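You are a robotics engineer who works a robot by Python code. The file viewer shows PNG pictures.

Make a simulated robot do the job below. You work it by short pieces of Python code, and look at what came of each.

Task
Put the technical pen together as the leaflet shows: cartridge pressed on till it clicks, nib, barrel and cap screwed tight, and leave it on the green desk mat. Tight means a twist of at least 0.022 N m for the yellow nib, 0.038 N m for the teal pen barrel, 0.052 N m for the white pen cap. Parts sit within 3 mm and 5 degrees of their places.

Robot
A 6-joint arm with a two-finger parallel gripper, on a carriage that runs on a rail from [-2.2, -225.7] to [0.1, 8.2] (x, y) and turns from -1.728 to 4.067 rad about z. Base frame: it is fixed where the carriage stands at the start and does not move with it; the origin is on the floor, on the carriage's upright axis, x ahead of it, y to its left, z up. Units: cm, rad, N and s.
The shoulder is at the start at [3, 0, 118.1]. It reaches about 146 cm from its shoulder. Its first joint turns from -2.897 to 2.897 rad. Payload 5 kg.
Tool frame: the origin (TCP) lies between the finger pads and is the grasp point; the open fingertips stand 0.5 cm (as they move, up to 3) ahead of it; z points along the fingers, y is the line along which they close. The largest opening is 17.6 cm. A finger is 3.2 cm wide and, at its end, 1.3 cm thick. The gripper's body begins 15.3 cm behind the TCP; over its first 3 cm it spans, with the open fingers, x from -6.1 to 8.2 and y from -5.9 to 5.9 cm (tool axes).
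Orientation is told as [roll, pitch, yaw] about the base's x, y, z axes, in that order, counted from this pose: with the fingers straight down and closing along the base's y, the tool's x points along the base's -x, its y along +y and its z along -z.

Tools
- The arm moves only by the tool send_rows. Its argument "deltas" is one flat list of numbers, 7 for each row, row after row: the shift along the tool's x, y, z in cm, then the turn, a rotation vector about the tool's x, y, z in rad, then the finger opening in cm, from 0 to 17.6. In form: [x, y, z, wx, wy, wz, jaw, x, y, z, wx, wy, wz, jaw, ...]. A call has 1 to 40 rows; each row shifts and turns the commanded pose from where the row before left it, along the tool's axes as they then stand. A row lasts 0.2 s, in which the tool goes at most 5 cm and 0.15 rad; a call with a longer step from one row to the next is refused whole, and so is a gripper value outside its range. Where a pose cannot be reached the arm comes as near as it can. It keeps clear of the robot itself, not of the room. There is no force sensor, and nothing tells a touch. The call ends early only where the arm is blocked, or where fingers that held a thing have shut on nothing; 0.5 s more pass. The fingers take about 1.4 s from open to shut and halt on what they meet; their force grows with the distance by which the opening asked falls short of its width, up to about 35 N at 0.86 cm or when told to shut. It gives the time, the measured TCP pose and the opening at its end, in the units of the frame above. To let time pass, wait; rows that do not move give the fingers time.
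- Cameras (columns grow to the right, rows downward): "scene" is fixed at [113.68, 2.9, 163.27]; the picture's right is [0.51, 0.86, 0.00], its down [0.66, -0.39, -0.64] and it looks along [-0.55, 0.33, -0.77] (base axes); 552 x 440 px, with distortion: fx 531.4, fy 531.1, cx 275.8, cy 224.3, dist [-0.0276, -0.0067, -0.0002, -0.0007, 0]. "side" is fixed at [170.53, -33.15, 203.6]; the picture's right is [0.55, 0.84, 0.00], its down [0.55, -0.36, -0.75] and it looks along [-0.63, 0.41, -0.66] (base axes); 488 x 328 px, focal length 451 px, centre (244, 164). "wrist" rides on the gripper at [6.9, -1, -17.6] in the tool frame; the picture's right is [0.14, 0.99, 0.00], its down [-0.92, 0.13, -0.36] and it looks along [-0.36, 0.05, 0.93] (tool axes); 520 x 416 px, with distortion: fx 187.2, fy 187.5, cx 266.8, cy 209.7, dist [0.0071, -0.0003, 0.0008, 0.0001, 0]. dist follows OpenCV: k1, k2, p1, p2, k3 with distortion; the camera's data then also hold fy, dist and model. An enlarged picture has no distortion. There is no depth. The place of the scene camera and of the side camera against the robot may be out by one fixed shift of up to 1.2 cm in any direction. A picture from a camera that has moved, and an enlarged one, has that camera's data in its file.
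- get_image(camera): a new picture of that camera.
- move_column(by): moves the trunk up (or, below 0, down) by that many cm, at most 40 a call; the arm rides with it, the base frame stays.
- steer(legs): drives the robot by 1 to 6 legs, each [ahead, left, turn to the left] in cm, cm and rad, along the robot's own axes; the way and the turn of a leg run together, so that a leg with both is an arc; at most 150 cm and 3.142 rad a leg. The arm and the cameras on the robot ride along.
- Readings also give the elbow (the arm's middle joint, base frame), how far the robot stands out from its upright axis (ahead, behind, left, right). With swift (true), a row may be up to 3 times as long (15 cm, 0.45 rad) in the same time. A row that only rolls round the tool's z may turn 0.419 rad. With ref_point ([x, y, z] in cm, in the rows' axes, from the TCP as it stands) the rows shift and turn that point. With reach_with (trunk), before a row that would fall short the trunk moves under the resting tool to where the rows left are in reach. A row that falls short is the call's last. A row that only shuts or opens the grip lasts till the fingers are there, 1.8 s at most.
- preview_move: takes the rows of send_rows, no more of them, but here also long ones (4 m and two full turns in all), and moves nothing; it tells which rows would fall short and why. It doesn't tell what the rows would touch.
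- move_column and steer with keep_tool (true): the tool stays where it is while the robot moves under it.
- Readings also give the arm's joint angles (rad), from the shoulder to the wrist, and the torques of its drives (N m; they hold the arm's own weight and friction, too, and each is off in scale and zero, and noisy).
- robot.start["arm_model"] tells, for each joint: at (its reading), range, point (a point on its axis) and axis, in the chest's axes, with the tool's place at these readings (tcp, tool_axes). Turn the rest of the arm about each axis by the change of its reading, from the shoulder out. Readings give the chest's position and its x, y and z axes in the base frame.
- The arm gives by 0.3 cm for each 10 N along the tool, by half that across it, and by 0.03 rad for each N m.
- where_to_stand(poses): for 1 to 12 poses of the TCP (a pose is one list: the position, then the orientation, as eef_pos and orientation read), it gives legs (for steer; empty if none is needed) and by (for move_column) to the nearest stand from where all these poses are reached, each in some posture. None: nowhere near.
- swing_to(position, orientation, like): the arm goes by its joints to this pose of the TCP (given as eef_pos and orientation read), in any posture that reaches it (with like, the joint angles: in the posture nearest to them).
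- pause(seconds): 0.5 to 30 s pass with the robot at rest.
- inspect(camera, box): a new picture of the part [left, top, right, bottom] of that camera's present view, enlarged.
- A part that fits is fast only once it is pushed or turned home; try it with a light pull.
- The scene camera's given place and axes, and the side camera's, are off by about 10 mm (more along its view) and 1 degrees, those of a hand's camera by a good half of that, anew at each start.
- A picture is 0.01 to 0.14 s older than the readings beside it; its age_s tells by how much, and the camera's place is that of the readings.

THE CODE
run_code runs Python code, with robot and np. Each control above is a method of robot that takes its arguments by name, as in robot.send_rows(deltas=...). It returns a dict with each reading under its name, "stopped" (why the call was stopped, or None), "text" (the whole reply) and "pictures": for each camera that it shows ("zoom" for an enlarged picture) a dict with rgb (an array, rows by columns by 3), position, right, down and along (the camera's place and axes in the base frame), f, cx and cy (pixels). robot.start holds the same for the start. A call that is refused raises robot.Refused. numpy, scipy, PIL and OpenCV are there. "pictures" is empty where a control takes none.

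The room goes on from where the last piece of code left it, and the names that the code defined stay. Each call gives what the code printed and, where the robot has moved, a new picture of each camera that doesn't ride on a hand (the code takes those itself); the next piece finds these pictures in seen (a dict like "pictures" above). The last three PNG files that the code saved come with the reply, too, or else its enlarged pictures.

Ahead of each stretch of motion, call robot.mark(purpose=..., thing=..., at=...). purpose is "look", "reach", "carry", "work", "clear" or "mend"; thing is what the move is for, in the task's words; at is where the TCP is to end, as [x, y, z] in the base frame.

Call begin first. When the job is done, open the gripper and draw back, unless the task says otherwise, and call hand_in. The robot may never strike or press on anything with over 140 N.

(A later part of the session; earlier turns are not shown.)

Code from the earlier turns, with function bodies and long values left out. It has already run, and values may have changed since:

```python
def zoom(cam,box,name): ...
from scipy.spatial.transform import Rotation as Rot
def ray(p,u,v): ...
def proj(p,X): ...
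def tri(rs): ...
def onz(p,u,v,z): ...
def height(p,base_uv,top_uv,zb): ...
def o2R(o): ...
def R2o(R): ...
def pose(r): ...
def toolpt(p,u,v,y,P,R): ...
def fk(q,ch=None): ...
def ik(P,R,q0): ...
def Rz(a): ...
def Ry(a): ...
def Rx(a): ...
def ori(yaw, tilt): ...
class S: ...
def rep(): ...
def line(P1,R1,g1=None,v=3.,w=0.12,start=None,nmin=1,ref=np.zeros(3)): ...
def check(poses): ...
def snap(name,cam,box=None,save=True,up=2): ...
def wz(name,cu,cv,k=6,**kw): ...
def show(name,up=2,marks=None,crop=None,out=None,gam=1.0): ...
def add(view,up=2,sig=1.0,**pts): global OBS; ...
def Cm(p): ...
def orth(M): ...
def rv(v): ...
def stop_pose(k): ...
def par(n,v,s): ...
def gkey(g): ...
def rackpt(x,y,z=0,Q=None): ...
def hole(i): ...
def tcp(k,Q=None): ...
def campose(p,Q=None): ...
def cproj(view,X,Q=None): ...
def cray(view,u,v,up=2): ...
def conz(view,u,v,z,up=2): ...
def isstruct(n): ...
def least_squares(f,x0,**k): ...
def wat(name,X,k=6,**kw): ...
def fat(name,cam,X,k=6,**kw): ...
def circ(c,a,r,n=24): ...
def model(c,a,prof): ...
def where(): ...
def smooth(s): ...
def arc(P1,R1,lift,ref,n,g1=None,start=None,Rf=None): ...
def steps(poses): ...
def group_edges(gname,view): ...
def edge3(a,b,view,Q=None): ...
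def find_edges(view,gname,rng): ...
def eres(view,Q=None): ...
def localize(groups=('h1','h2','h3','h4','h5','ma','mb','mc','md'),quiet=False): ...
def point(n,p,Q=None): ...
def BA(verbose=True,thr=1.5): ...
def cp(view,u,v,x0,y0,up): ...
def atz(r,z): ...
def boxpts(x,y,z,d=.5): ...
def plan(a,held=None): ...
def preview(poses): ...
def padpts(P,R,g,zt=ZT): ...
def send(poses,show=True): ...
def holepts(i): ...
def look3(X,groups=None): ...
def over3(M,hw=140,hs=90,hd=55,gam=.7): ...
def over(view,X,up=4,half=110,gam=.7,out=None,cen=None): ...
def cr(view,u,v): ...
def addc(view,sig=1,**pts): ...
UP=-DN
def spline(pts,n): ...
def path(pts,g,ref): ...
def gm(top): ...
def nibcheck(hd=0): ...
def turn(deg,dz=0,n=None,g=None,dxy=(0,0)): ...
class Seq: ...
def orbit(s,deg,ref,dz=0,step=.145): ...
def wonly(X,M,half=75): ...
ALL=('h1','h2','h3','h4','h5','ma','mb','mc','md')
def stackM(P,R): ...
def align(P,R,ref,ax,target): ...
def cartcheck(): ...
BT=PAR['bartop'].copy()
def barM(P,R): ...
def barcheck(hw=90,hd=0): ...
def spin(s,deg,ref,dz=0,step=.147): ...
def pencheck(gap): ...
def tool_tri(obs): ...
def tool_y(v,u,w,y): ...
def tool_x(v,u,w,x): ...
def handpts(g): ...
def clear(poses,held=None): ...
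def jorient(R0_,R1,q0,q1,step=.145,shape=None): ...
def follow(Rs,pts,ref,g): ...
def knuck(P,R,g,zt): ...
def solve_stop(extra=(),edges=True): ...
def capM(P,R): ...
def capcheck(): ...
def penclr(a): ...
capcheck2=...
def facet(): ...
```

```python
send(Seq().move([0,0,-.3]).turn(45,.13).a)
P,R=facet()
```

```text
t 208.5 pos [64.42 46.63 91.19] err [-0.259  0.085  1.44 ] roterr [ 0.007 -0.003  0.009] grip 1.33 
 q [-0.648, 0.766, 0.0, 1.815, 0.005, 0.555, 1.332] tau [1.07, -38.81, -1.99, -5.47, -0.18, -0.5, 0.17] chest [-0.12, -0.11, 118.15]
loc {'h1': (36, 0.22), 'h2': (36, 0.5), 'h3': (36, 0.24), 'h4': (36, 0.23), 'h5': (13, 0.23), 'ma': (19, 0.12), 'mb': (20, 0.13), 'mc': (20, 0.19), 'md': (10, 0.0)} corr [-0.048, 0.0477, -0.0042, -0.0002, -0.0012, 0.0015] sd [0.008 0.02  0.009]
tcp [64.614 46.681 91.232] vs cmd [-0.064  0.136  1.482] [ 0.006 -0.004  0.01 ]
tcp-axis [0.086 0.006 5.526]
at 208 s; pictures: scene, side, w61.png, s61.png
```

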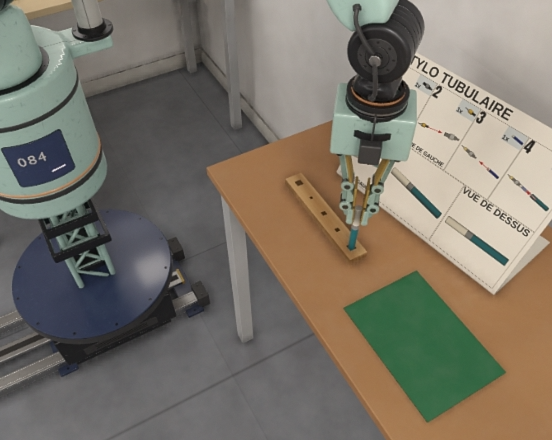

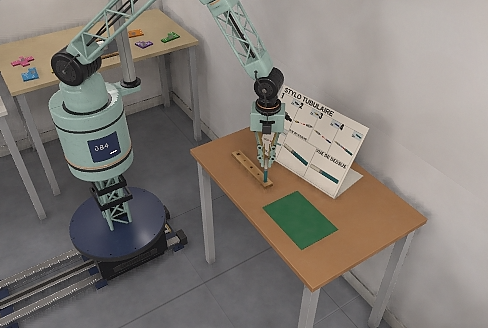

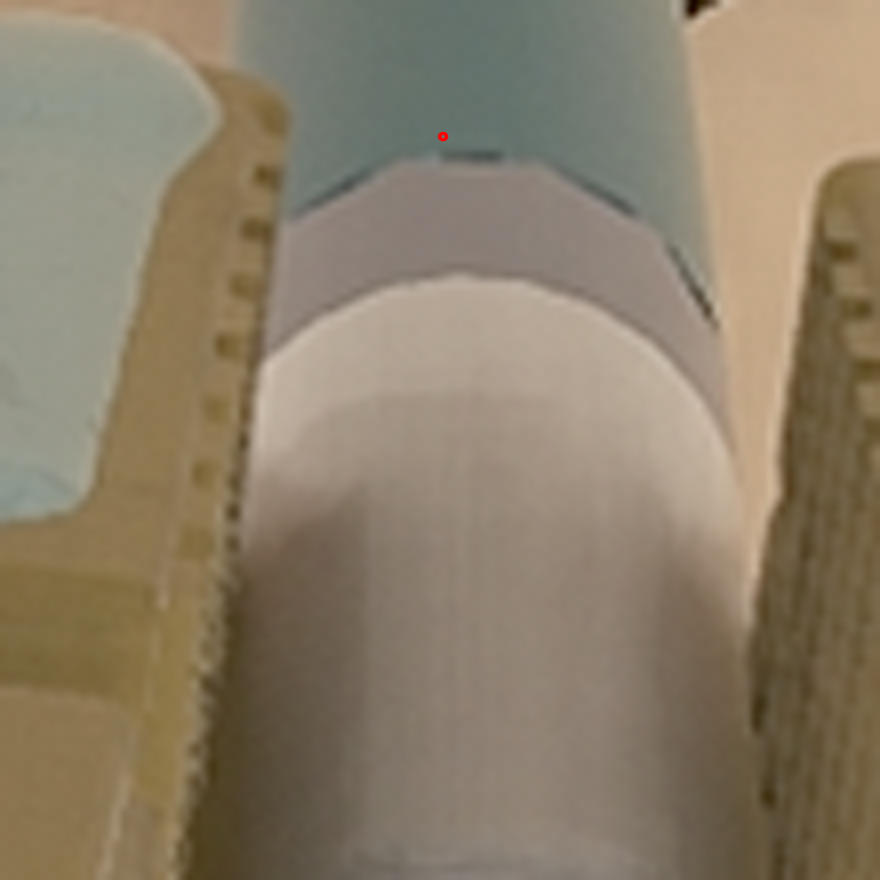

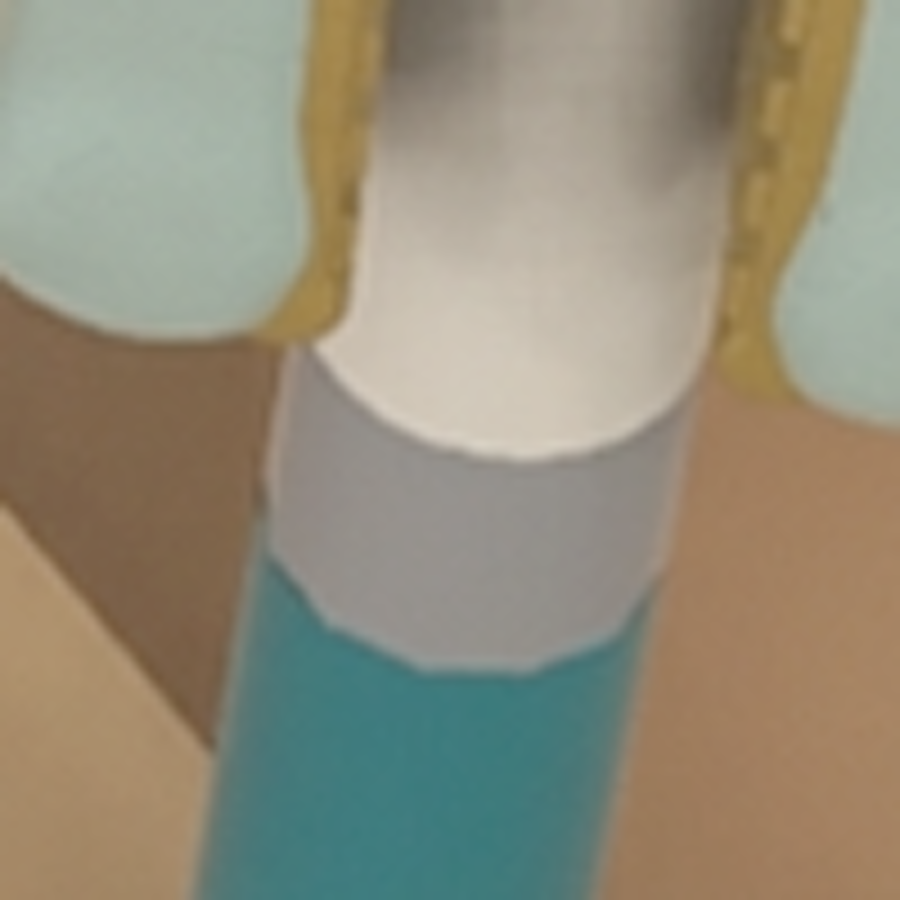

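```python
tq=[]
for i in range(8):
    r=robot.pause(seconds=.5);tq.append(r['joint torques'][6])
print(tq,np.mean(tq))
free=[l[3]['joint torques'][6] for i,l in enumerate(S.log,1) if 15<=i<=59 and i not in(30,31,46,47,49,50,51,52,53,54,55)]
print('unloaded',np.mean(free),np.std(free),len(free))
```

```text
[0.12, 0.12, -0.15, 0.08, 0.14, 0.02, 0.1, 0.13] 0.07
unloaded 0.00911764705882353 0.10225020198624732 34
at 213 s; pictures: scene, side
```

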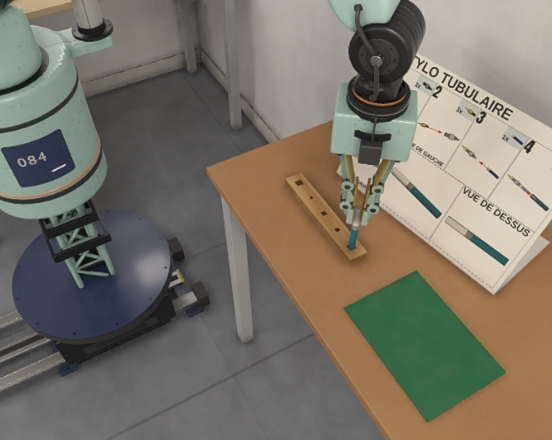

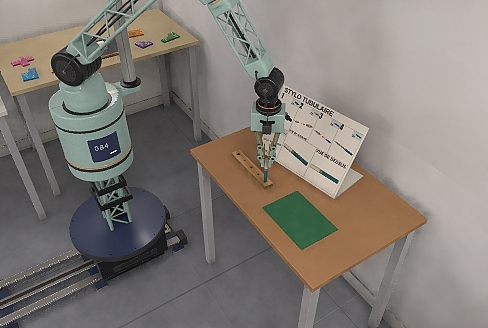

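```python
r=send(Seq().move([-.05,0,-.4],2).turn(45,.13).a)
tq=[r['joint torques'][6]]
P,R=facet()
for i in range(5): tq.append(robot.pause(seconds=.5)['joint torques'][6])
print(tq,np.mean(tq))
```

```text
t 214.8 pos [64.59 46.65 90.6 ] err [-0.039  0.105  1.25 ] roterr [ 0.002 -0.005  0.004] grip 1.33 
 q [-0.649, 0.773, 0.0, 1.819, 0.002, 0.545, 2.128] tau [3.79, -44.13, -1.78, -7.24, -0.14, -0.21, 0.12] chest [-0.11, -0.09, 118.15]
loc {'h1': (36, 0.02), 'h2': (36, 0.48), 'h3': (36, 0.02), 'h4': (36, 0.24), 'h5': (11, 0.24), 'ma': (8, 0.01), 'mb': (20, 0.13), 'mc': (20, 0.13), 'md': (20, 0.12)} corr [-0.0638, -0.022, 0.038, -0.0014, -0.0002, -0.0003] sd [0.008 0.018 0.008]
tcp [64.5   46.706 90.611] vs cmd [-0.129  0.161  1.261] [ 0.004 -0.005  0.004]
tcp-axis [-0.029  0.031  4.904]
[0.12, 0.11, -0.05, 0.04, 0.12, 0.19] 0.08833333333333333
at 217 s; pictures: scene, side, w62.png, s62.png
```

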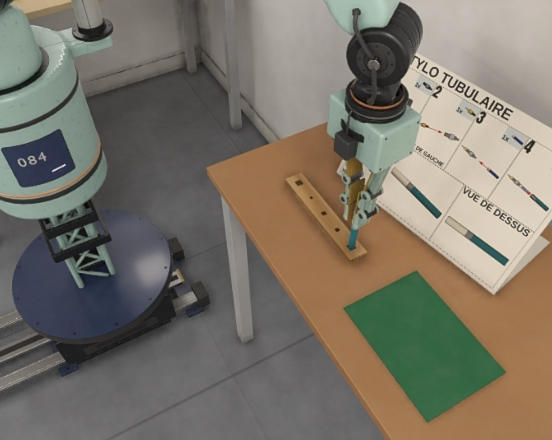

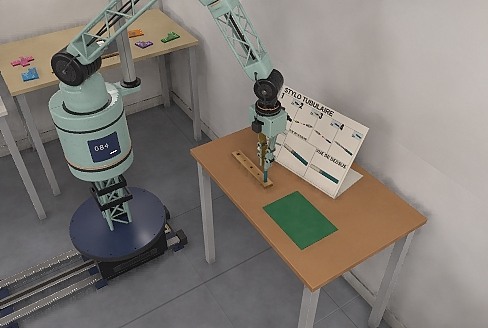

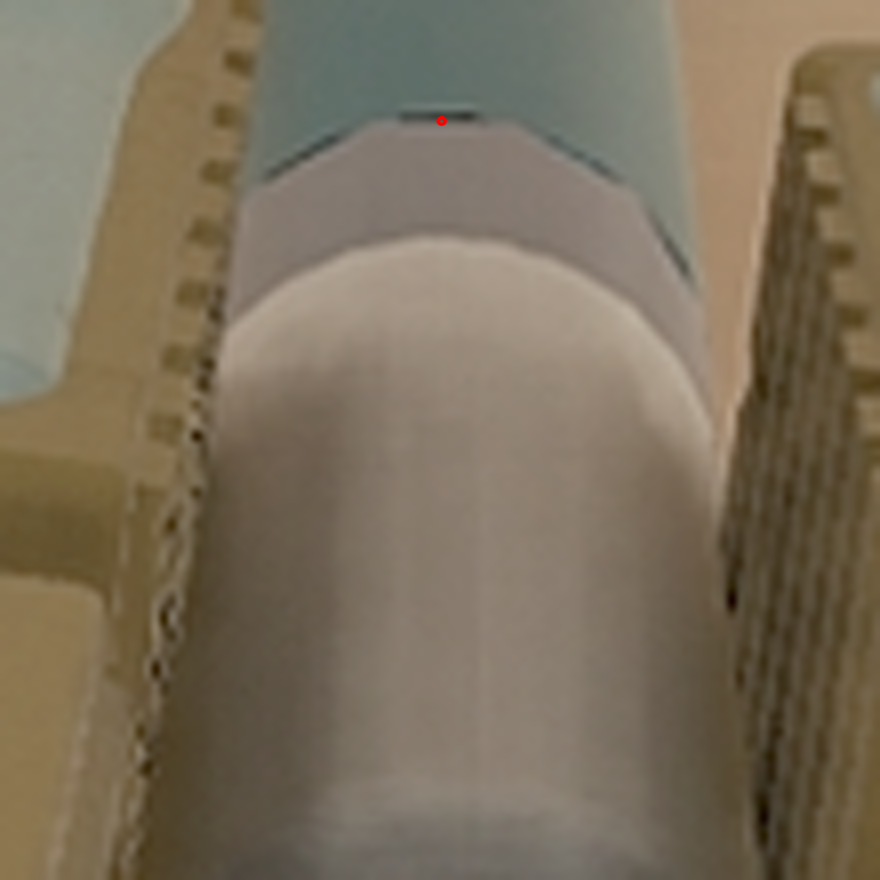

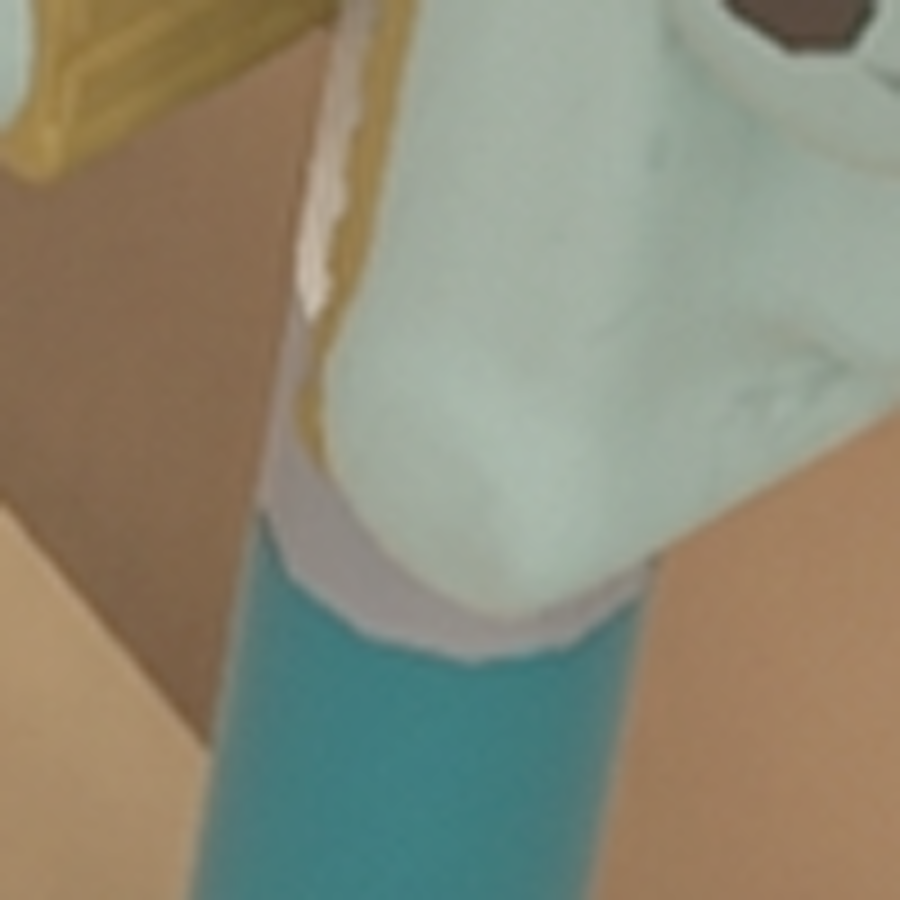

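```python
for i in range(34): tq.append(robot.pause(seconds=.5)['joint torques'][6])
print(np.round(tq,2),np.mean(tq),np.std(tq)/np.sqrt(len(tq)),np.mean(tq[:20]),np.mean(tq[20:]))
print([(i,l[3]['joint torques'][6]) for i,l in enumerate(S.log,1)])
```

```text
[ 0.12  0.11 -0.05  0.04  0.12  0.19  0.33  0.05  0.23  0.07 -0.1  -0.14
  0.2   0.05  0.1   0.19  0.01 -0.19  0.36 -0.02  0.04  0.09  0.17 -0.01
  0.04  0.05  0.2   0.13  0.07  0.21  0.04 -0.07 -0.02  0.3   0.03  0.02
 -0.1   0.07  0.1   0.13] 0.07899999999999999 0.018936736783300337 0.08349999999999999 0.07450000000000001
[(1, 0.64), (2, 0.11), (3, -0.02), (4, 0.03), (5, 0.17), (6, -0.04), (7, 0.03), (8, -0.02), (9, 0.04), (10, 0.21), (11, 0.16), (12, -0.22), (13, -0.01), (14, 0.06), (15, -0.08), (16, -0.13), (17, 0.2), (18, 0.13), (19, 0.04), (20, 0.11), (21, 0.09), (22, 0.03), (23, 0.13), (24, -0.2), (25, -0.08), (26, -0.01), (27, -0.2), (28, -0.03), (29, 0.15), (30, -0.04), (31, 0.18), (32, 0.0), (33, -0.12), (34, -0.03), (35, -0.04), (36, 0.16), (37, 0.01), (38, -0.04), (39, -0.02), (40, -0.03), (41, 0.07), (42, -0.14), (43, 0.09), (44, 0.09), (45, -0.06), (46, 0.13), (47, 0.32), (48, -0.01), (49, 0.1), (50, 0.1), (51, 0.14), (52, 0.26), (53, 0.18), (54, -0.01), (55, 0.04), (56, -0.07), (57, 0.08), (58, 0.07), (59, 0.15), (60, 0.24), (61, 0.17), (62, 0.12)]
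at 235 s; pictures: scene, side
```

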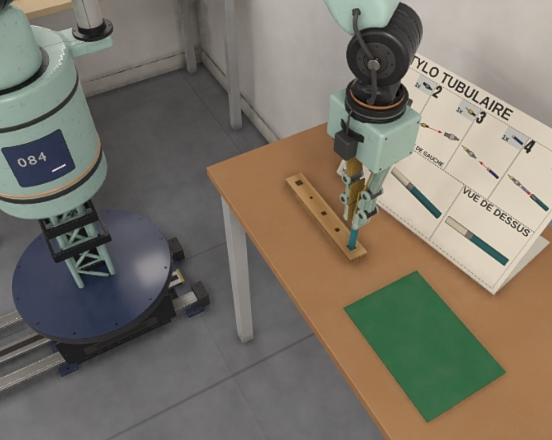

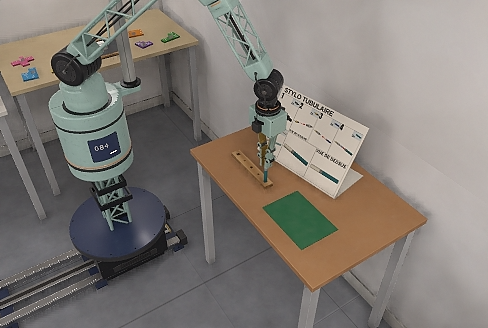

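```python
for i in range(60): tq.append(robot.pause(seconds=.5)['joint torques'][6])
print('loaded',np.mean(tq),np.std(tq)/np.sqrt(len(tq)),[round(np.mean(tq[i:i+20]),3) for i in range(0,100,20)])
robot.mark(purpose='clear',thing='white pen cap',at=P.tolist())
send(Seq().move([0,0,1.15],2).grip(2.6).a)
t0=[robot.pause(seconds=.5)['joint torques'][6] for i in range(80)]
print('free',np.mean(t0),np.std(t0)/np.sqrt(len(t0)))
P,R=capcheck2(0,55)
```

```text
loaded 0.08190000000000001 0.010392973587958357 [np.float64(0.083), np.float64(0.075), np.float64(0.099), np.float64(0.066), np.float64(0.086)]
t 266.4 pos [64.43 46.53 90.66] err [-0.199 -0.015  0.16 ] roterr [0.001 0.002 0.002] grip 2.61 
 q [-0.649, 0.771, 0.0, 1.817, 0.0, 0.555, 2.129] tau [0.96, -62.07, -2.67, -13.34, -0.28, -0.23, 0.14] chest [-0.07, -0.01, 118.16]
free 0.09 0.010920164833920777
loc {'h1': (36, 0.23), 'h2': (36, 0.5), 'h3': (36, 0.01), 'h4': (36, 0.24), 'h5': (16, 0.24), 'ma': (3, 0.0), 'mb': (20, 0.19), 'mc': (20, 0.25), 'md': (20, 0.12)} corr [0.0099, -0.0557, 0.2222, 0.0001, -0.0005, 0.001] sd [0.008 0.016 0.008]
tcp [64.463 46.619 90.714] vs cmd [-0.165  0.074  0.214] [-0.002  0.001  0.002]
tcp-axis [-0.065 -0.056  5.008]
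at 307 s; pictures: scene, side, w63.png, s63.png, d63.png
```

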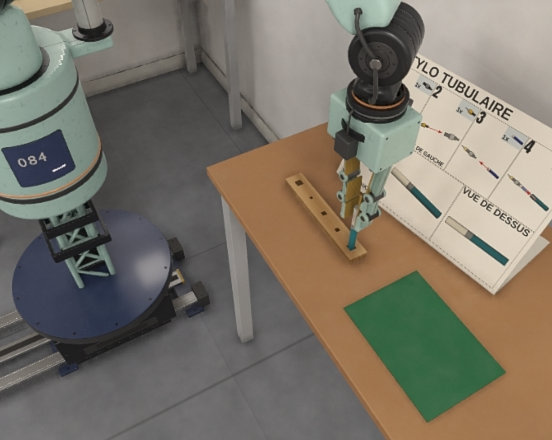

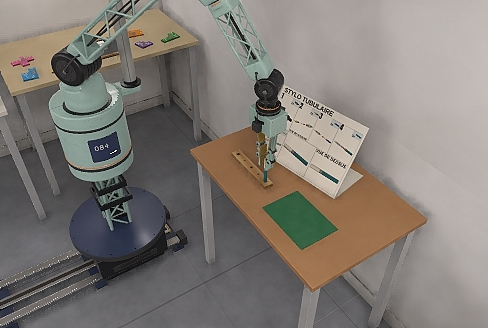

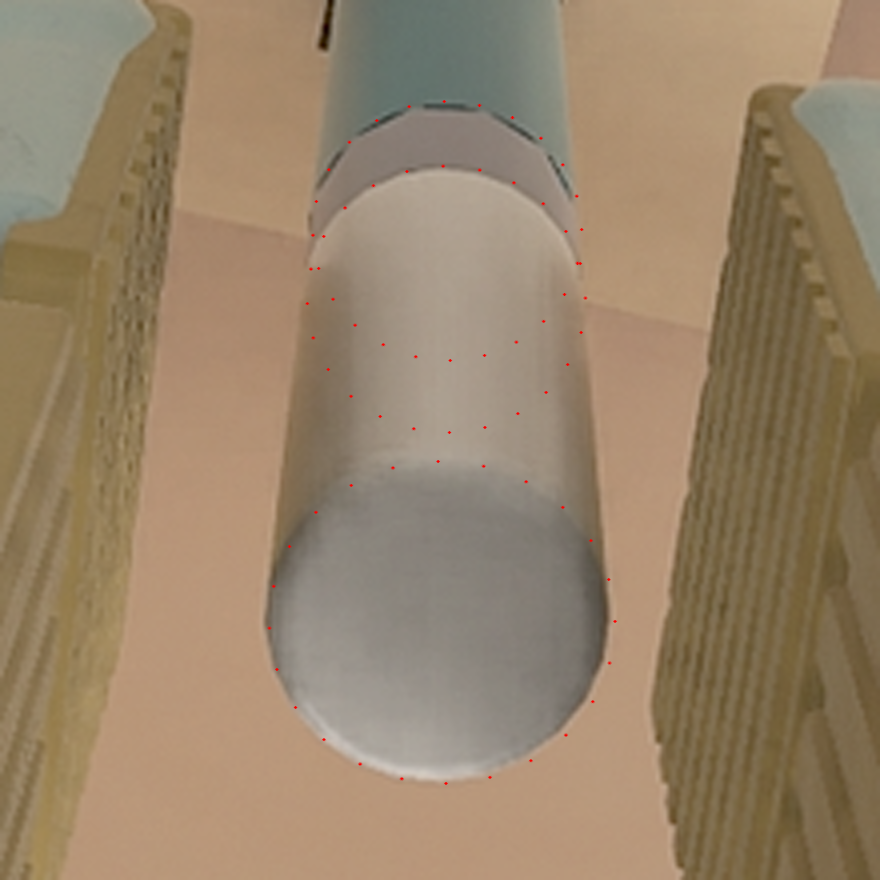

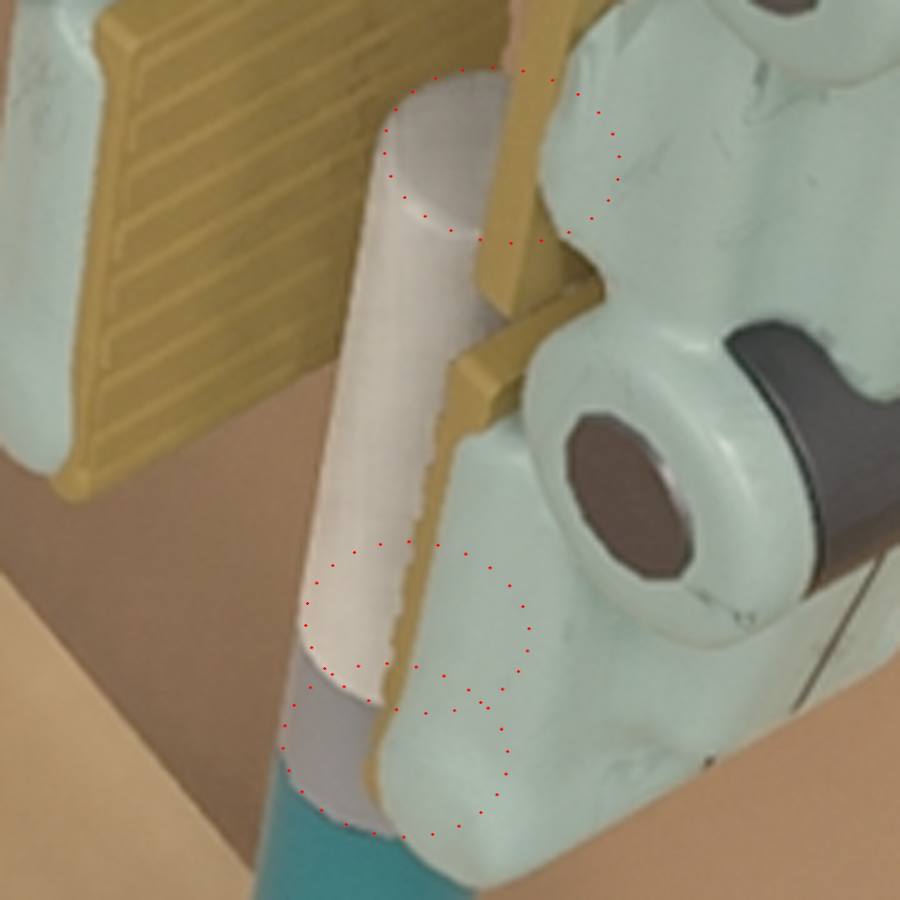

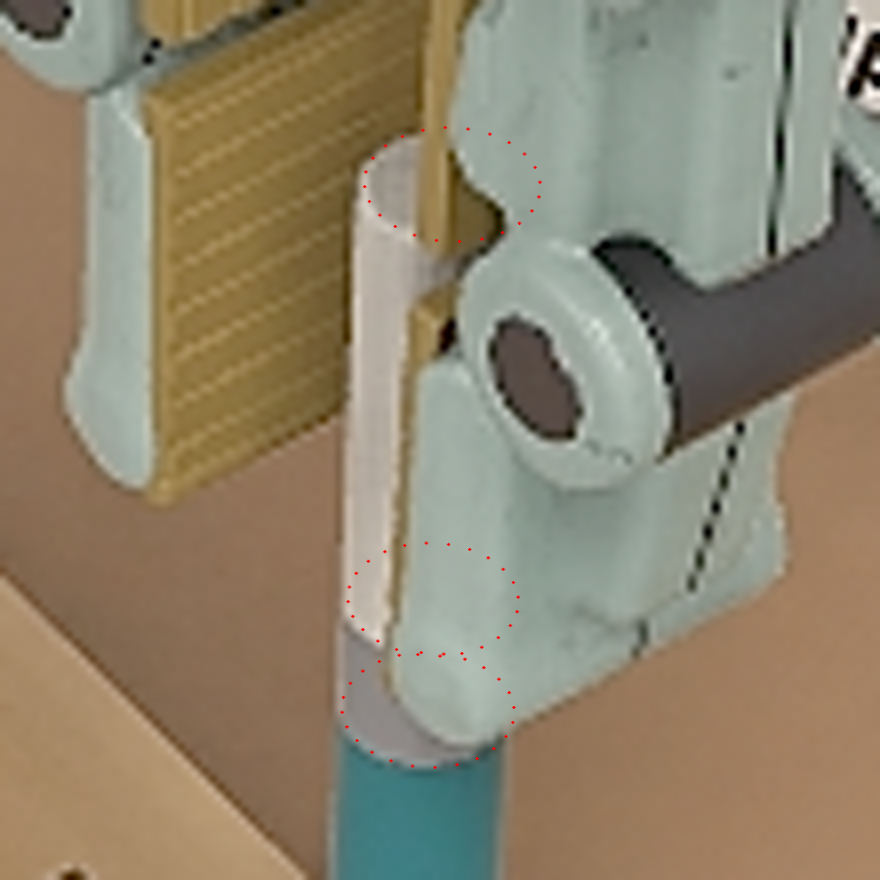

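```python
import inspect as _i
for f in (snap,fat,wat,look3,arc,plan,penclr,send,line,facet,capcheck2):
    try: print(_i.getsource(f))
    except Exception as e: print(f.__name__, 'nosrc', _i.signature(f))
print(S.P,S.g,len(S.log))
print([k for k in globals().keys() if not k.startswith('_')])
```

```text
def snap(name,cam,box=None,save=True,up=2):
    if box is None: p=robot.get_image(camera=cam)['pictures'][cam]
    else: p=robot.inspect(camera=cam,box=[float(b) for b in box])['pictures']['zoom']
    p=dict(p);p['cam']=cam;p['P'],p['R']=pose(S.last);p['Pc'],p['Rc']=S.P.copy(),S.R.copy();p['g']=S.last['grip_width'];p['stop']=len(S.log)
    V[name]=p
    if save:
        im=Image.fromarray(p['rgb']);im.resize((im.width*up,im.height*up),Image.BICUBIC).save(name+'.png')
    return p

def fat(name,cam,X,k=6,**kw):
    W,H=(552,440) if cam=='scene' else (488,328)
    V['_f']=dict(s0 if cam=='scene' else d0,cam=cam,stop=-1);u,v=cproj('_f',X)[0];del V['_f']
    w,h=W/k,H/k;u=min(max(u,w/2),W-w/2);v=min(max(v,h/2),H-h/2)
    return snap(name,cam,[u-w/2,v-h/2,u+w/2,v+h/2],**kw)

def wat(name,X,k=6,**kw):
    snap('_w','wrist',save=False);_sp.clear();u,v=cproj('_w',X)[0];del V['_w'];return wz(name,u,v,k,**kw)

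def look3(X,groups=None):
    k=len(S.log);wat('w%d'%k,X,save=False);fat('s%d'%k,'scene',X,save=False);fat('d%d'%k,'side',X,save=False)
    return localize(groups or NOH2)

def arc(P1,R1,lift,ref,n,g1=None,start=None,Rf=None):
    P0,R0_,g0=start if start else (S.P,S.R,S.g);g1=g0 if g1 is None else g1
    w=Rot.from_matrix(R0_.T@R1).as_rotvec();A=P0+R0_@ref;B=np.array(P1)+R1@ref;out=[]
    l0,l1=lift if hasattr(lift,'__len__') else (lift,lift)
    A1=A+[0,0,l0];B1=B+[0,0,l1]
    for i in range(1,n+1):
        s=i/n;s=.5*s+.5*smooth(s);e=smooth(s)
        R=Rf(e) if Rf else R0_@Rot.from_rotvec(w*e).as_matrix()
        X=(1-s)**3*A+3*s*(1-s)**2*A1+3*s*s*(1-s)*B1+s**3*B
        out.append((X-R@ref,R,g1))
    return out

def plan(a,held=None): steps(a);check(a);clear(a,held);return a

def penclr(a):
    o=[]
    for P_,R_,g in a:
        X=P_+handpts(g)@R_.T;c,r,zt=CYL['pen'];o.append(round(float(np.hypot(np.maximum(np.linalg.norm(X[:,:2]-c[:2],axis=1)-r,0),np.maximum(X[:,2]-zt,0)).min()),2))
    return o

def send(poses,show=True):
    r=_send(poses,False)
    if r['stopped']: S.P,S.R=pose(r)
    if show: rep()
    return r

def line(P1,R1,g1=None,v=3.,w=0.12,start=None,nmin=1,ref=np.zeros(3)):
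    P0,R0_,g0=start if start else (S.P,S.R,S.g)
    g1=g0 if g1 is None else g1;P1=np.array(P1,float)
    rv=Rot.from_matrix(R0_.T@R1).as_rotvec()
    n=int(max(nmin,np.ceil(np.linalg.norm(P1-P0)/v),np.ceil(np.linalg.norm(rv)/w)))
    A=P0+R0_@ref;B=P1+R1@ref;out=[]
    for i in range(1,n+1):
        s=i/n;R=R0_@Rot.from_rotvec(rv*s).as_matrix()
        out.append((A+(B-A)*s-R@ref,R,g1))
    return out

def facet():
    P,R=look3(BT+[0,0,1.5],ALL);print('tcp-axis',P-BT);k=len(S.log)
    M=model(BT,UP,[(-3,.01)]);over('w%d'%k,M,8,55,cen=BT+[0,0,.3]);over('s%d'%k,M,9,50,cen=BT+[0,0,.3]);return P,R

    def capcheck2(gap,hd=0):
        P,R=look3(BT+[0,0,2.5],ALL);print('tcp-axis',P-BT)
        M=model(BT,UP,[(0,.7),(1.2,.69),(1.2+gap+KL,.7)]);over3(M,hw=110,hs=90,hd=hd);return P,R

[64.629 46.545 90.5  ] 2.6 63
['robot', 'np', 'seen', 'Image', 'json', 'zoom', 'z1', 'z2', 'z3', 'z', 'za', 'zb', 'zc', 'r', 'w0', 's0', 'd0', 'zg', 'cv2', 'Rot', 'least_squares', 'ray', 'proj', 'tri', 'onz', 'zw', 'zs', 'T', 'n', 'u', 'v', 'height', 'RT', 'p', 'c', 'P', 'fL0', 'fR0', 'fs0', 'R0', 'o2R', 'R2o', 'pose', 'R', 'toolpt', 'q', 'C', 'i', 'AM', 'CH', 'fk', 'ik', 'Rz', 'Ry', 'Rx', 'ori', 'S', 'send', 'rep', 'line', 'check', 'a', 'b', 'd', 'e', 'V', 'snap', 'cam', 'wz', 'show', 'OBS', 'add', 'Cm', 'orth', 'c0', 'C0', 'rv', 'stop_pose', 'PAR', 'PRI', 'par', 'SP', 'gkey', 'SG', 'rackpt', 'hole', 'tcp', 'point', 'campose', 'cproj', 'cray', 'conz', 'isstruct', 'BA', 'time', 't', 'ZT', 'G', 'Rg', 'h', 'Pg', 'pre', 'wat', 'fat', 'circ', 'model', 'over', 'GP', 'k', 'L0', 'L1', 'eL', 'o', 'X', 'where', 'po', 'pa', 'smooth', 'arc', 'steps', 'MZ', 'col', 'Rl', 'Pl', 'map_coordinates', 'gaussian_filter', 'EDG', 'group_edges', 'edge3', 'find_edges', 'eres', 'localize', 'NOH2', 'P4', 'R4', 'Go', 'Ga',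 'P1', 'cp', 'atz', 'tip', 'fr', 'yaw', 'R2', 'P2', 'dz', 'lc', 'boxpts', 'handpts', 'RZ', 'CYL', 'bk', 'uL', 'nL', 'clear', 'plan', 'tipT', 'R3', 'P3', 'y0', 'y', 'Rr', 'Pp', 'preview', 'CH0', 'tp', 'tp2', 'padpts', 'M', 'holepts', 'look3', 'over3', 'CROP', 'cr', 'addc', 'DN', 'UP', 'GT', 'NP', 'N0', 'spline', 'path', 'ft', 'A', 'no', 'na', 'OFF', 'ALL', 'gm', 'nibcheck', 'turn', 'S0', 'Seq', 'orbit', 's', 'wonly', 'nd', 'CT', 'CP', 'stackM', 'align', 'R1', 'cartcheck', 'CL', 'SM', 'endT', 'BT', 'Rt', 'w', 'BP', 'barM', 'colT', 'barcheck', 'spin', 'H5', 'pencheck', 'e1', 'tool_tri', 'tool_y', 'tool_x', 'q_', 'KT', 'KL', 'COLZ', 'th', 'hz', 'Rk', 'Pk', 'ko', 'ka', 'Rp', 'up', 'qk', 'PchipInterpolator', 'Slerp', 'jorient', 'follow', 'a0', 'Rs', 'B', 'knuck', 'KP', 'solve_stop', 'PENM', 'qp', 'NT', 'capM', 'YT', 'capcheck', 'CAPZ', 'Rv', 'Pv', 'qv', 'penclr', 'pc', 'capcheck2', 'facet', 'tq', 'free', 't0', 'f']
at 307 s; pictures: none, as the robot has not moved
```

```python
fat('now_s','scene',BT+[0,0,-1],k=4)
fat('now_d','side',BT+[0,0,-1],k=4)
snap('now_all','scene')
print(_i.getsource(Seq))
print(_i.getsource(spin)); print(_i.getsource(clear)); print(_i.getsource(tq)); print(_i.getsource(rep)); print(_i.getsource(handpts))
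```

```text
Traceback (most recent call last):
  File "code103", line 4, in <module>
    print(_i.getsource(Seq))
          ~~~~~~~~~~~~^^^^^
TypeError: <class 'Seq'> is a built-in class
at 307 s; pictures: now_s.png, now_d.png, now_all.png
```

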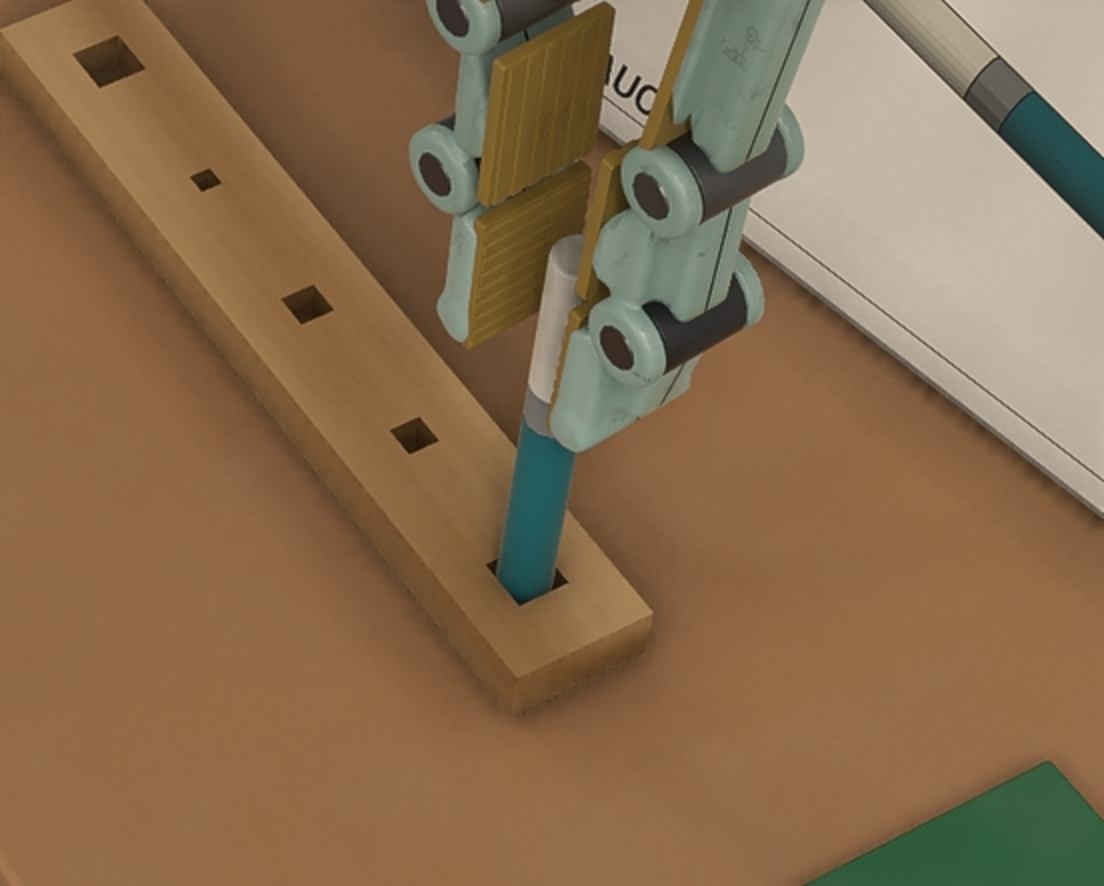

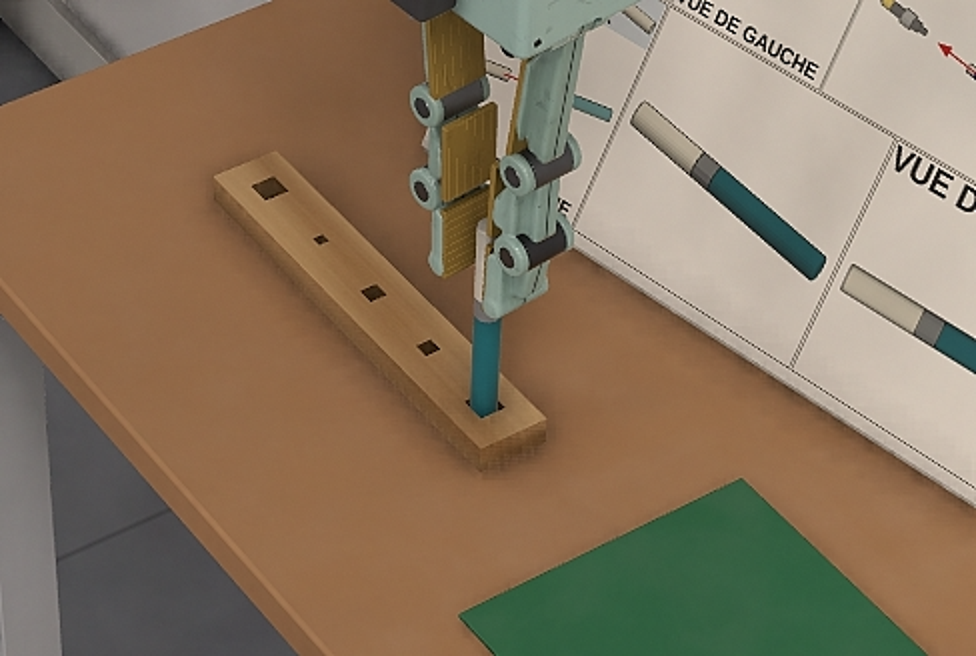

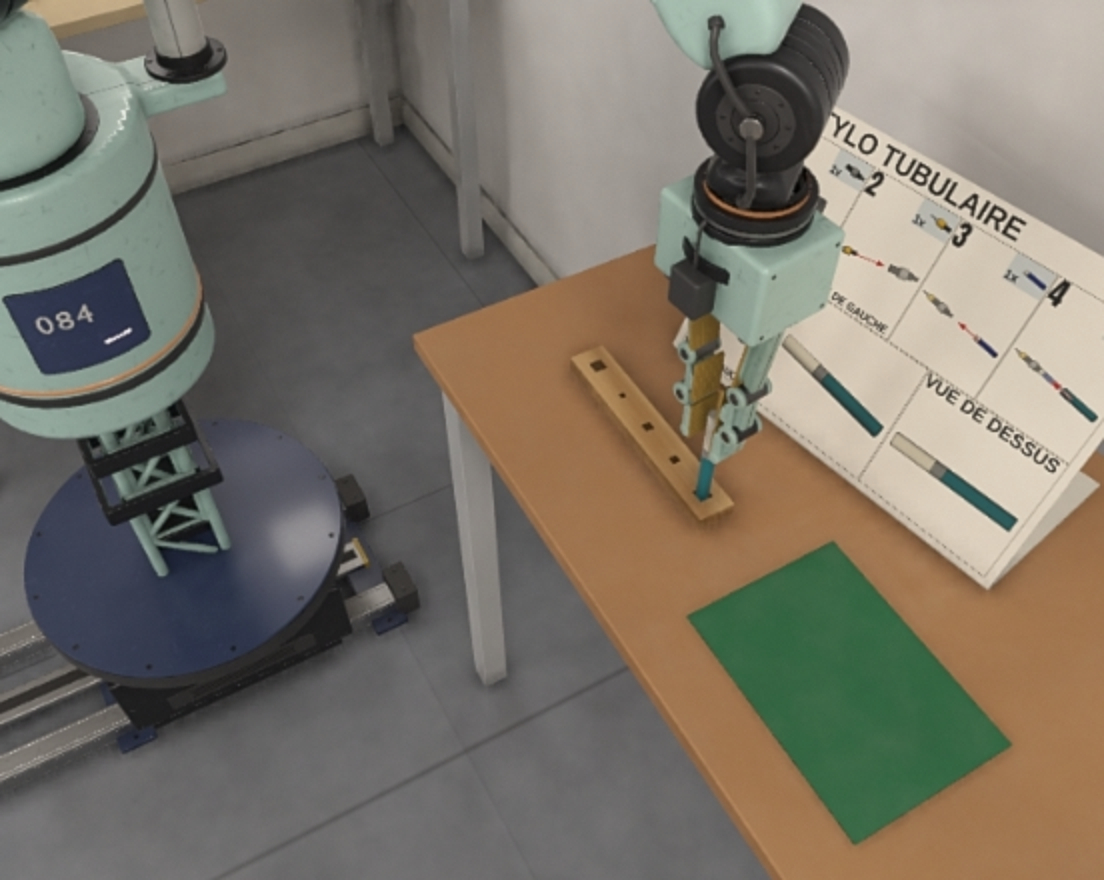

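```python
for i,(P_,R_,g_,r_) in enumerate(S.log):
    p_,Rm=pose(r_)
    print(i,r_['time_s'],'cmd',P_.round(2),'err',(p_-P_).round(2),'rot',Rot.from_matrix(Rm@R_.T).as_rotvec().round(4),'g',g_,r_['grip_width'],'q7',round(r_['joint angles'][-1],3),'tau',np.round(r_['joint torques'],2))
```

```text
-0.08  0.01  0.26] rot [-0.     0.002  0.004] g 0.85 1.34 q7 2.906 tau [  1.1  -54.15   0.23  -5.76  -0.08   0.58  -0.01]
13 39.0 cmd [52.86 46.34 82.45] err [-0.09 -0.25  0.36] rot [0.002 0.002 0.004] g 1.9 1.86 q7 2.911 tau [  1.61 -50.73  -1.82  -4.    -0.04   0.05   0.06]
14 46.5 cmd [49.52 46.83 82.76] err [-0.13 -0.02  0.14] rot [-0.002  0.005  0.004] g 1.9 1.87 q7 -2.716 tau [  2.04 -55.98  -1.6   -7.21  -0.09  -0.24  -0.08]
15 47.5 cmd [49.59 46.81 82.23] err [0.01 0.01 0.18] rot [-0.001  0.002 -0.004] g 0.4 0.89 q7 -2.702 tau [  1.47 -58.01  -1.64  -7.71  -0.08  -0.37  -0.13]
16 50.2 cmd [54.57 46.75 86.51] err [-0.13 -0.13  0.07] rot [-0.001  0.002 -0.004] g 0.4 0.89 q7 -2.756 tau [  0.88 -58.3   -1.42 -10.01  -0.28  -0.35   0.2 ]
17 51.3 cmd [54.59 46.77 85.76] err [-0.14  0.07  0.02] rot [-0.001  0.004 -0.004] g 0.4 0.89 q7 -2.754 tau [  1.59 -59.13  -1.48 -10.49   0.07  -0.26   0.13]
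18 52.2 cmd [54.56 46.74 85.16] err [-0.09 -0.02  0.37] rot [-0.001  0.002 -0.004] g 0.4 0.89 q7 -2.754 tau [  1.5  -50.69  -2.75  -7.92  -0.18  -0.37   0.04]
19 53.2 cmd [54.56 46.74 85.16] err [-0.09  0.02  0.37] rot [ 0.003  0.003 -0.   ] g 0.4 0.89 q7 -1.979 tau [  2.58 -54.23  -2.19  -8.8   -0.23  -0.28   0.11]
20 56.0 cmd [54.56 46.69 85.14] err [-0.08  0.09  0.41] rot [ 0.001 -0.004  0.   ] g 0.4 0.89 q7 1.436 tau [  1.   -53.23  -2.84  -8.32  -0.4   -0.32   0.09]
21 61.8 cmd [54.56 46.69 85.38] err [-0.08  0.07  0.01] rot [-0.002 -0.001  0.005] g 1.7 1.72 q7 -2.855 tau [  1.34 -58.9   -1.41  -9.6   -0.25  -0.29   0.03]
22 66.2 cmd [54.57 46.69 85.13] err [-0.13 -0.09  0.36] rot [ 0.003 -0.004  0.005] g 0.0 0.91 q7 1.433 tau [  2.06 -51.11  -0.67  -9.4   -0.09  -0.12   0.13]
23 74.2 cmd [54.57 46.69 84.95] err [-0.09 -0.02  0.45] rot [ 0.007 -0.002  0.001] g 0.0 0.91 q7 -1.723 tau [  2.47 -50.21  -1.45  -8.34  -0.11  -0.2   -0.2 ]
24 76.5 cmd [54.68 46.69 84.87] err [-0.06  0.1   0.56] rot [ 0.001 -0.002  0.004] g 0.0 0.91 q7 -0.403 tau [  0.66 -49.15  -1.03  -7.27  -0.15  -0.05  -0.08]
25 79.4 cmd [54.68 46.54 84.81] err [-0.1   0.07  0.56] rot [ 0.004 -0.002  0.002] g 0.0 0.91 q7 1.428 tau [  2.2  -48.55  -2.74  -8.26   0.07  -0.36  -0.01]
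26 81.9 cmd [54.49 46.52 84.31] err [0.08 0.15 0.98] rot [ 0.003 -0.001  0.002] g 0.0 0.91 q7 2.215 tau [  0.13 -42.18  -1.87  -6.05   0.12  -0.02  -0.2 ]
27 84.0 cmd [54.44 46.5  84.31] err [0.06 0.13 1.  ] rot [ 0.005 -0.007  0.   ] g 0.0 0.91 q7 2.937 tau [  2.64 -41.21  -2.32  -4.17   0.1    0.43  -0.03]
28 89.3 cmd [54.55 46.69 85.46] err [-0.09  0.02  0.08] rot [0.004 0.003 0.007] g 1.7 1.69 q7 -2.838 tau [  0.98 -58.64  -1.93 -10.8   -0.19  -0.23   0.15]
29 93.2 cmd [54.55 46.66 84.41] err [-0.04  0.01  1.07] rot [ 0.007 -0.004  0.005] g 0 0.95 q7 -0.48 tau [  1.93 -42.7   -3.61  -5.61   0.18  -0.03  -0.04]
30 94.2 cmd [54.55 46.66 84.41] err [-0.07 -0.01  1.05] rot [-0.001 -0.003  0.003] g 0 0.95 q7 -0.201 tau [  2.19 -41.91  -2.3   -5.57   0.12  -0.35   0.18]
31 97.1 cmd [59.6  46.73 90.48] err [-0.1  -0.02  0.1 ] rot [ 0.004 -0.002 -0.001] g 0 0.95 q7 -0.26 tau [  1.8  -59.49  -1.23 -13.51  -0.3   -0.22   0.  ]
32 97.9 cmd [59.62 46.75 90.09] err [-0.06 -0.02  0.05] rot [ 0.002 -0.001 -0.001] g 0 0.95 q7 -0.243 tau [  1.64 -61.61  -0.88 -12.2   -0.07   0.17  -0.12]
33 99.5 cmd [59.66 46.77 88.89] err [-0.19  0.05  0.24] rot [ 0.006 -0.004  0.001] g 0 0.95 q7 -0.241 tau [  1.88 -54.5   -2.78  -9.05  -0.21  -0.24  -0.03]
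34 100.6 cmd [59.64 46.64 88.34] err [ 0.02 -0.02  0.82] rot [ 0.006 -0.004  0.001] g 0 0.95 q7 -0.244 tau [  1.46 -47.78  -1.85  -7.12  -0.05  -0.23  -0.04]
35 101.3 cmd [59.59 46.64 87.94] err [-0.18  0.12  1.1 ] rot [ 0.009 -0.004  0.004] g 0 0.95 q7 -0.244 tau [  3.31 -41.38  -1.81  -7.35   0.    -0.1    0.16]
36 102.8 cmd [59.59 46.67 92.14] err [-0.09 -0.15  0.06] rot [ 0.004 -0.    -0.001] g 0 0.95 q7 -0.248 tau [  1.9  -60.56   0.04 -13.98  -0.32  -0.35   0.01]
37 107.4 cmd [64.47 46.62 96.74] err [-0.31 -0.09  0.03] rot [ 0.001 -0.001 -0.   ] g 0 0.95 q7 -2.84 tau [  2.02 -59.92  -1.15 -14.99  -0.16  -0.17  -0.04]
38 108.6 cmd [64.54 46.6  95.99] err [-0.21  0.03 -0.06] rot [ 0.001 -0.001 -0.002] g 0 0.95 q7 -2.838 tau [  0.74 -59.98  -1.04 -15.04  -0.15  -0.37  -0.02]
39 110.7 cmd [64.55 46.53 90.94] err [-0.11 -0.08  0.34] rot [ 0.002 -0.002 -0.002] g 0 0.95 q7 -2.838 tau [  1.5  -56.05  -2.21 -12.3    0.15  -0.29  -0.03]
40 119.2 cmd [64.58 46.49 90.79] err [-0.11  0.11  0.43] rot [ 0.004 -0.    -0.   ] g 0 0.95 q7 2.899 tau [  3.22 -56.3   -0.89 -11.96  -0.08  -0.15   0.07]
41 124.6 cmd [64.59 46.56 91.36] err [-0.26  0.07  0.28] rot [0.    0.    0.006] g 1.7 1.69 q7 -2.847 tau [  1.76 -61.59  -2.16 -13.01  -0.14   0.01  -0.14]
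42 130.2 cmd [64.64 46.56 90.64] err [-0.04  0.07  0.58] rot [ 0.001 -0.002 -0.   ] g 0 0.88 q7 2.918 tau [  2.37 -55.25  -2.48 -10.19  -0.13  -0.28   0.09]
43 139.4 cmd [64.58 46.52 90.39] err [-0.3   0.08  0.69] rot [ 0.004 -0.003 -0.004] g 0 0.88 q7 1.353 tau [  1.5  -51.36  -1.16 -10.26  -0.09  -0.02   0.09]
44 148.4 cmd [64.63 46.54 90.16] err [-0.09 -0.01  1.  ] rot [0.002 0.001 0.003] g 0 0.88 q7 -1.803 tau [  1.98 -48.76  -3.08  -9.13  -0.08  -0.15  -0.06]
45 151.2 cmd [64.55 46.6  90.16] err [-0.08 -0.07  1.02] rot [ 0.004 -0.002  0.002] g 0 0.88 q7 -0.403 tau [  3.34 -48.05  -2.93  -8.79  -0.06   0.18   0.13]
46 153.3 cmd [64.55 46.6  90.16] err [-0.09 -0.11  1.02] rot [ 0.004 -0.005  0.006] g 0 0.88 q7 1.34 tau [  1.57 -49.21  -1.83  -8.52  -0.05  -0.12   0.32]
47 155.0 cmd [64.58 46.6  94.61] err [-0.18 -0.07  0.38] rot [ 0.005 -0.004 -0.003] g 2.6 2.62 q7 1.347 tau [  1.8  -62.5   -1.07 -13.53   0.05  -0.1   -0.01]
48 160.8 cmd [52.36 46.08 82.37] err [-0.11  0.01  0.4 ] rot [-0.001  0.003 -0.005] g 2.6 2.62 q7 2.806 tau [  1.59 -59.45  -2.19   2.98  -1.36   3.12   0.1 ]
49 162.7 cmd [52.44 48.6  81.4 ] err [-0.26  0.08  0.21] rot [-0.     0.005  0.001] g 0.85 1.27 q7 2.827 tau [  2.37 -60.09  -1.05   4.28  -1.06   2.93   0.1 ]
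50 167.9 cmd [64.53 45.06 91.97] err [-0.19 -0.02  0.11] rot [ 0.005  0.006 -0.004] g 0.85 1.27 q7 -0.112 tau [  1.52 -65.93  -1.98  -1.44  -0.32   3.24   0.14]
51 169.1 cmd [64.63 45.09 90.43] err [-0.21  0.17  0.21] rot [0.005 0.005 0.002] g 0.85 1.27 q7 -0.122 tau [  1.96 -67.1   -1.17   0.72  -0.54   3.28   0.26]
52 170.1 cmd [64.66 45.05 89.89] err [-0.25  0.07  0.36] rot [0.01  0.005 0.003] g 0.85 1.27 q7 -0.12 tau [  2.05 -61.21  -1.42  -1.    -0.29   0.78   0.18]
53 171.4 cmd [64.61 45.05 89.86] err [-0.11 -0.    0.09] rot [-0.001  0.003 -0.003] g 0.85 1.27 q7 -0.124 tau [  1.95 -66.95  -2.21   0.02  -0.7    3.26  -0.01]
54 172.6 cmd [64.58 45.05 88.26] err [-0.23  0.05  0.13] rot [-0.001  0.002 -0.001] g 0.85 1.27 q7 -0.131 tau [  1.68 -67.54  -2.41  -0.72  -0.65   3.22   0.04]
55 180.7 cmd [64.6  46.6  91.53] err [-0.14  0.21  0.05] rot [0.005 0.001 0.005] g 2.6 2.59 q7 -2.852 tau [  3.36 -62.5   -1.86 -14.3   -0.04  -0.15  -0.07]
56 185.1 cmd [64.62 46.55 91.03] err [-0.18 -0.1   0.48] rot [-0.002  0.002  0.006] g 0 1.41 q7 1.342 tau [  1.03 -55.82  -1.7  -12.78  -0.22  -0.09   0.08]
57 195.2 cmd [64.62 46.55 90.8 ] err [-0.16 -0.05  0.67] rot [0.004 0.    0.001] g 0 1.35 q7 1.342 tau [  1.05 -54.08  -2.07 -11.41  -0.09  -0.33   0.07]
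58 201.4 cmd [64.64 46.55 91.35] err [-0.18  0.02  0.1 ] rot [0.001 0.005 0.006] g 2.2 2.16 q7 -2.855 tau [  2.38 -61.58  -2.43 -13.96   0.21  -0.03   0.15]
59 206.4 cmd [64.68 46.55 90.05] err [-0.28  0.09  1.25] rot [ 0.005 -0.007  0.006] g 0 1.33 q7 0.557 tau [  1.49 -43.58  -0.88  -7.3   -0.23  -0.09   0.24]
60 208.5 cmd [64.68 46.55 89.75] err [-0.26  0.08  1.44] rot [ 0.007 -0.003  0.009] g 0 1.33 q7 1.332 tau [  1.07 -38.81  -1.99  -5.47  -0.18  -0.5    0.17]
61 214.8 cmd [64.63 46.55 89.35] err [-0.04  0.1   1.25] rot [ 0.002 -0.005  0.004] g 0 1.33 q7 2.128 tau [  3.79 -44.13  -1.78  -7.24  -0.14  -0.21   0.12]
62 266.4 cmd [64.63 46.55 90.5 ] err [-0.2  -0.02  0.16] rot [0.001 0.002 0.002] g 2.6 2.61 q7 2.129 tau [  0.96 -62.07  -2.67 -13.34  -0.28  -0.23   0.14]
at 307 s; pictures: none, as the robot has not moved
```

```python
def jac(q):
    P0,R0_=fk(q)[:2];J=np.zeros((6,7))
    for i in range(7):
        d=np.zeros(7);d[i]=1e-5;P1_,R1_=fk(q+d)[:2]
        J[:3,i]=(P1_-P0)/1e-5/100;J[3:,i]=Rot.from_matrix(R1_@R0_.T).as_rotvec()/1e-5
    return J
q=np.array(S.last['joint angles']);J=jac(q);print(q);print(J.round(3))
tau=lambda i:np.array(S.log[i][3]['joint torques'])
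base=np.mean([tau(i) for i in (37,38,41,47,55,58,62)],0);print(base)
for i in (39,40,42,43,44,45,46,56,57,59,60,61):
    d=tau(i)-base;W=np.array([1/1.,1/1.2,1/.7,1/.7,1/.15,1/.2,1/.12])
    F=np.linalg.lstsq((J[:3].T)*W[:,None],-d*W,rcond=None)[0]
    print(i,F.round(1),'J2',round(-d[1]/J[2,1],1),'J4',round(-d[3]/J[2,3],1),'dz',(pose(S.log[i][3])[0]-S.log[i][0])[2].round(2))
```

```text
[-0.649  0.771  0.     1.817  0.     0.555  2.129]
[[ 0.466 -0.219  0.    -0.565 -0.106 -0.265  0.   ]
 [-0.614 -0.166  0.    -0.429  0.14  -0.201  0.   ]
 [ 0.    -0.77   0.    -0.285  0.     0.    -0.   ]
 [-0.    -0.604 -0.    -0.604  0.419 -0.604 -0.001]
 [-0.     0.797 -0.     0.797  0.318  0.797 -0.001]
 [-1.     0.    -0.     0.    -0.851  0.    -1.   ]]
[  1.86  -61.449  -1.769 -14.024  -0.073  -0.149   0.001]
39 [ 0.3 -1.1  7.1] J2 7.0 J4 6.0 dz 0.34
40 [-0.3  0.5  6.8] J2 6.7 J4 7.2 dz 0.43
42 [-0.2  0.4  9.5] J2 8.0 J4 13.4 dz 0.58
43 [ 0.3  0.1 12.8] J2 13.1 J4 13.2 dz 0.69
44 [ 0.   0.1 16.6] J2 16.5 J4 17.2 dz 1.0
45 [ 0.4  1.  16.8] J2 17.4 J4 18.3 dz 1.02
46 [ 0.4  0.  16.5] J2 15.9 J4 19.3 dz 1.02
56 [-0.2  0.2  6.5] J2 7.3 J4 4.4 dz 0.48
57 [-0.2 -0.5  9.9] J2 9.6 J4 9.2 dz 0.67
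59 [-0.1  0.5 23.1] J2 23.2 J4 23.6 dz 1.25
60 [-0.7 -0.4 30.3] J2 29.4 J4 30.0 dz 1.44
61 [-0.6  0.8 22.9] J2 22.5 J4 23.8 dz 1.25
at 307 s; pictures: none, as the robot has not moved
```

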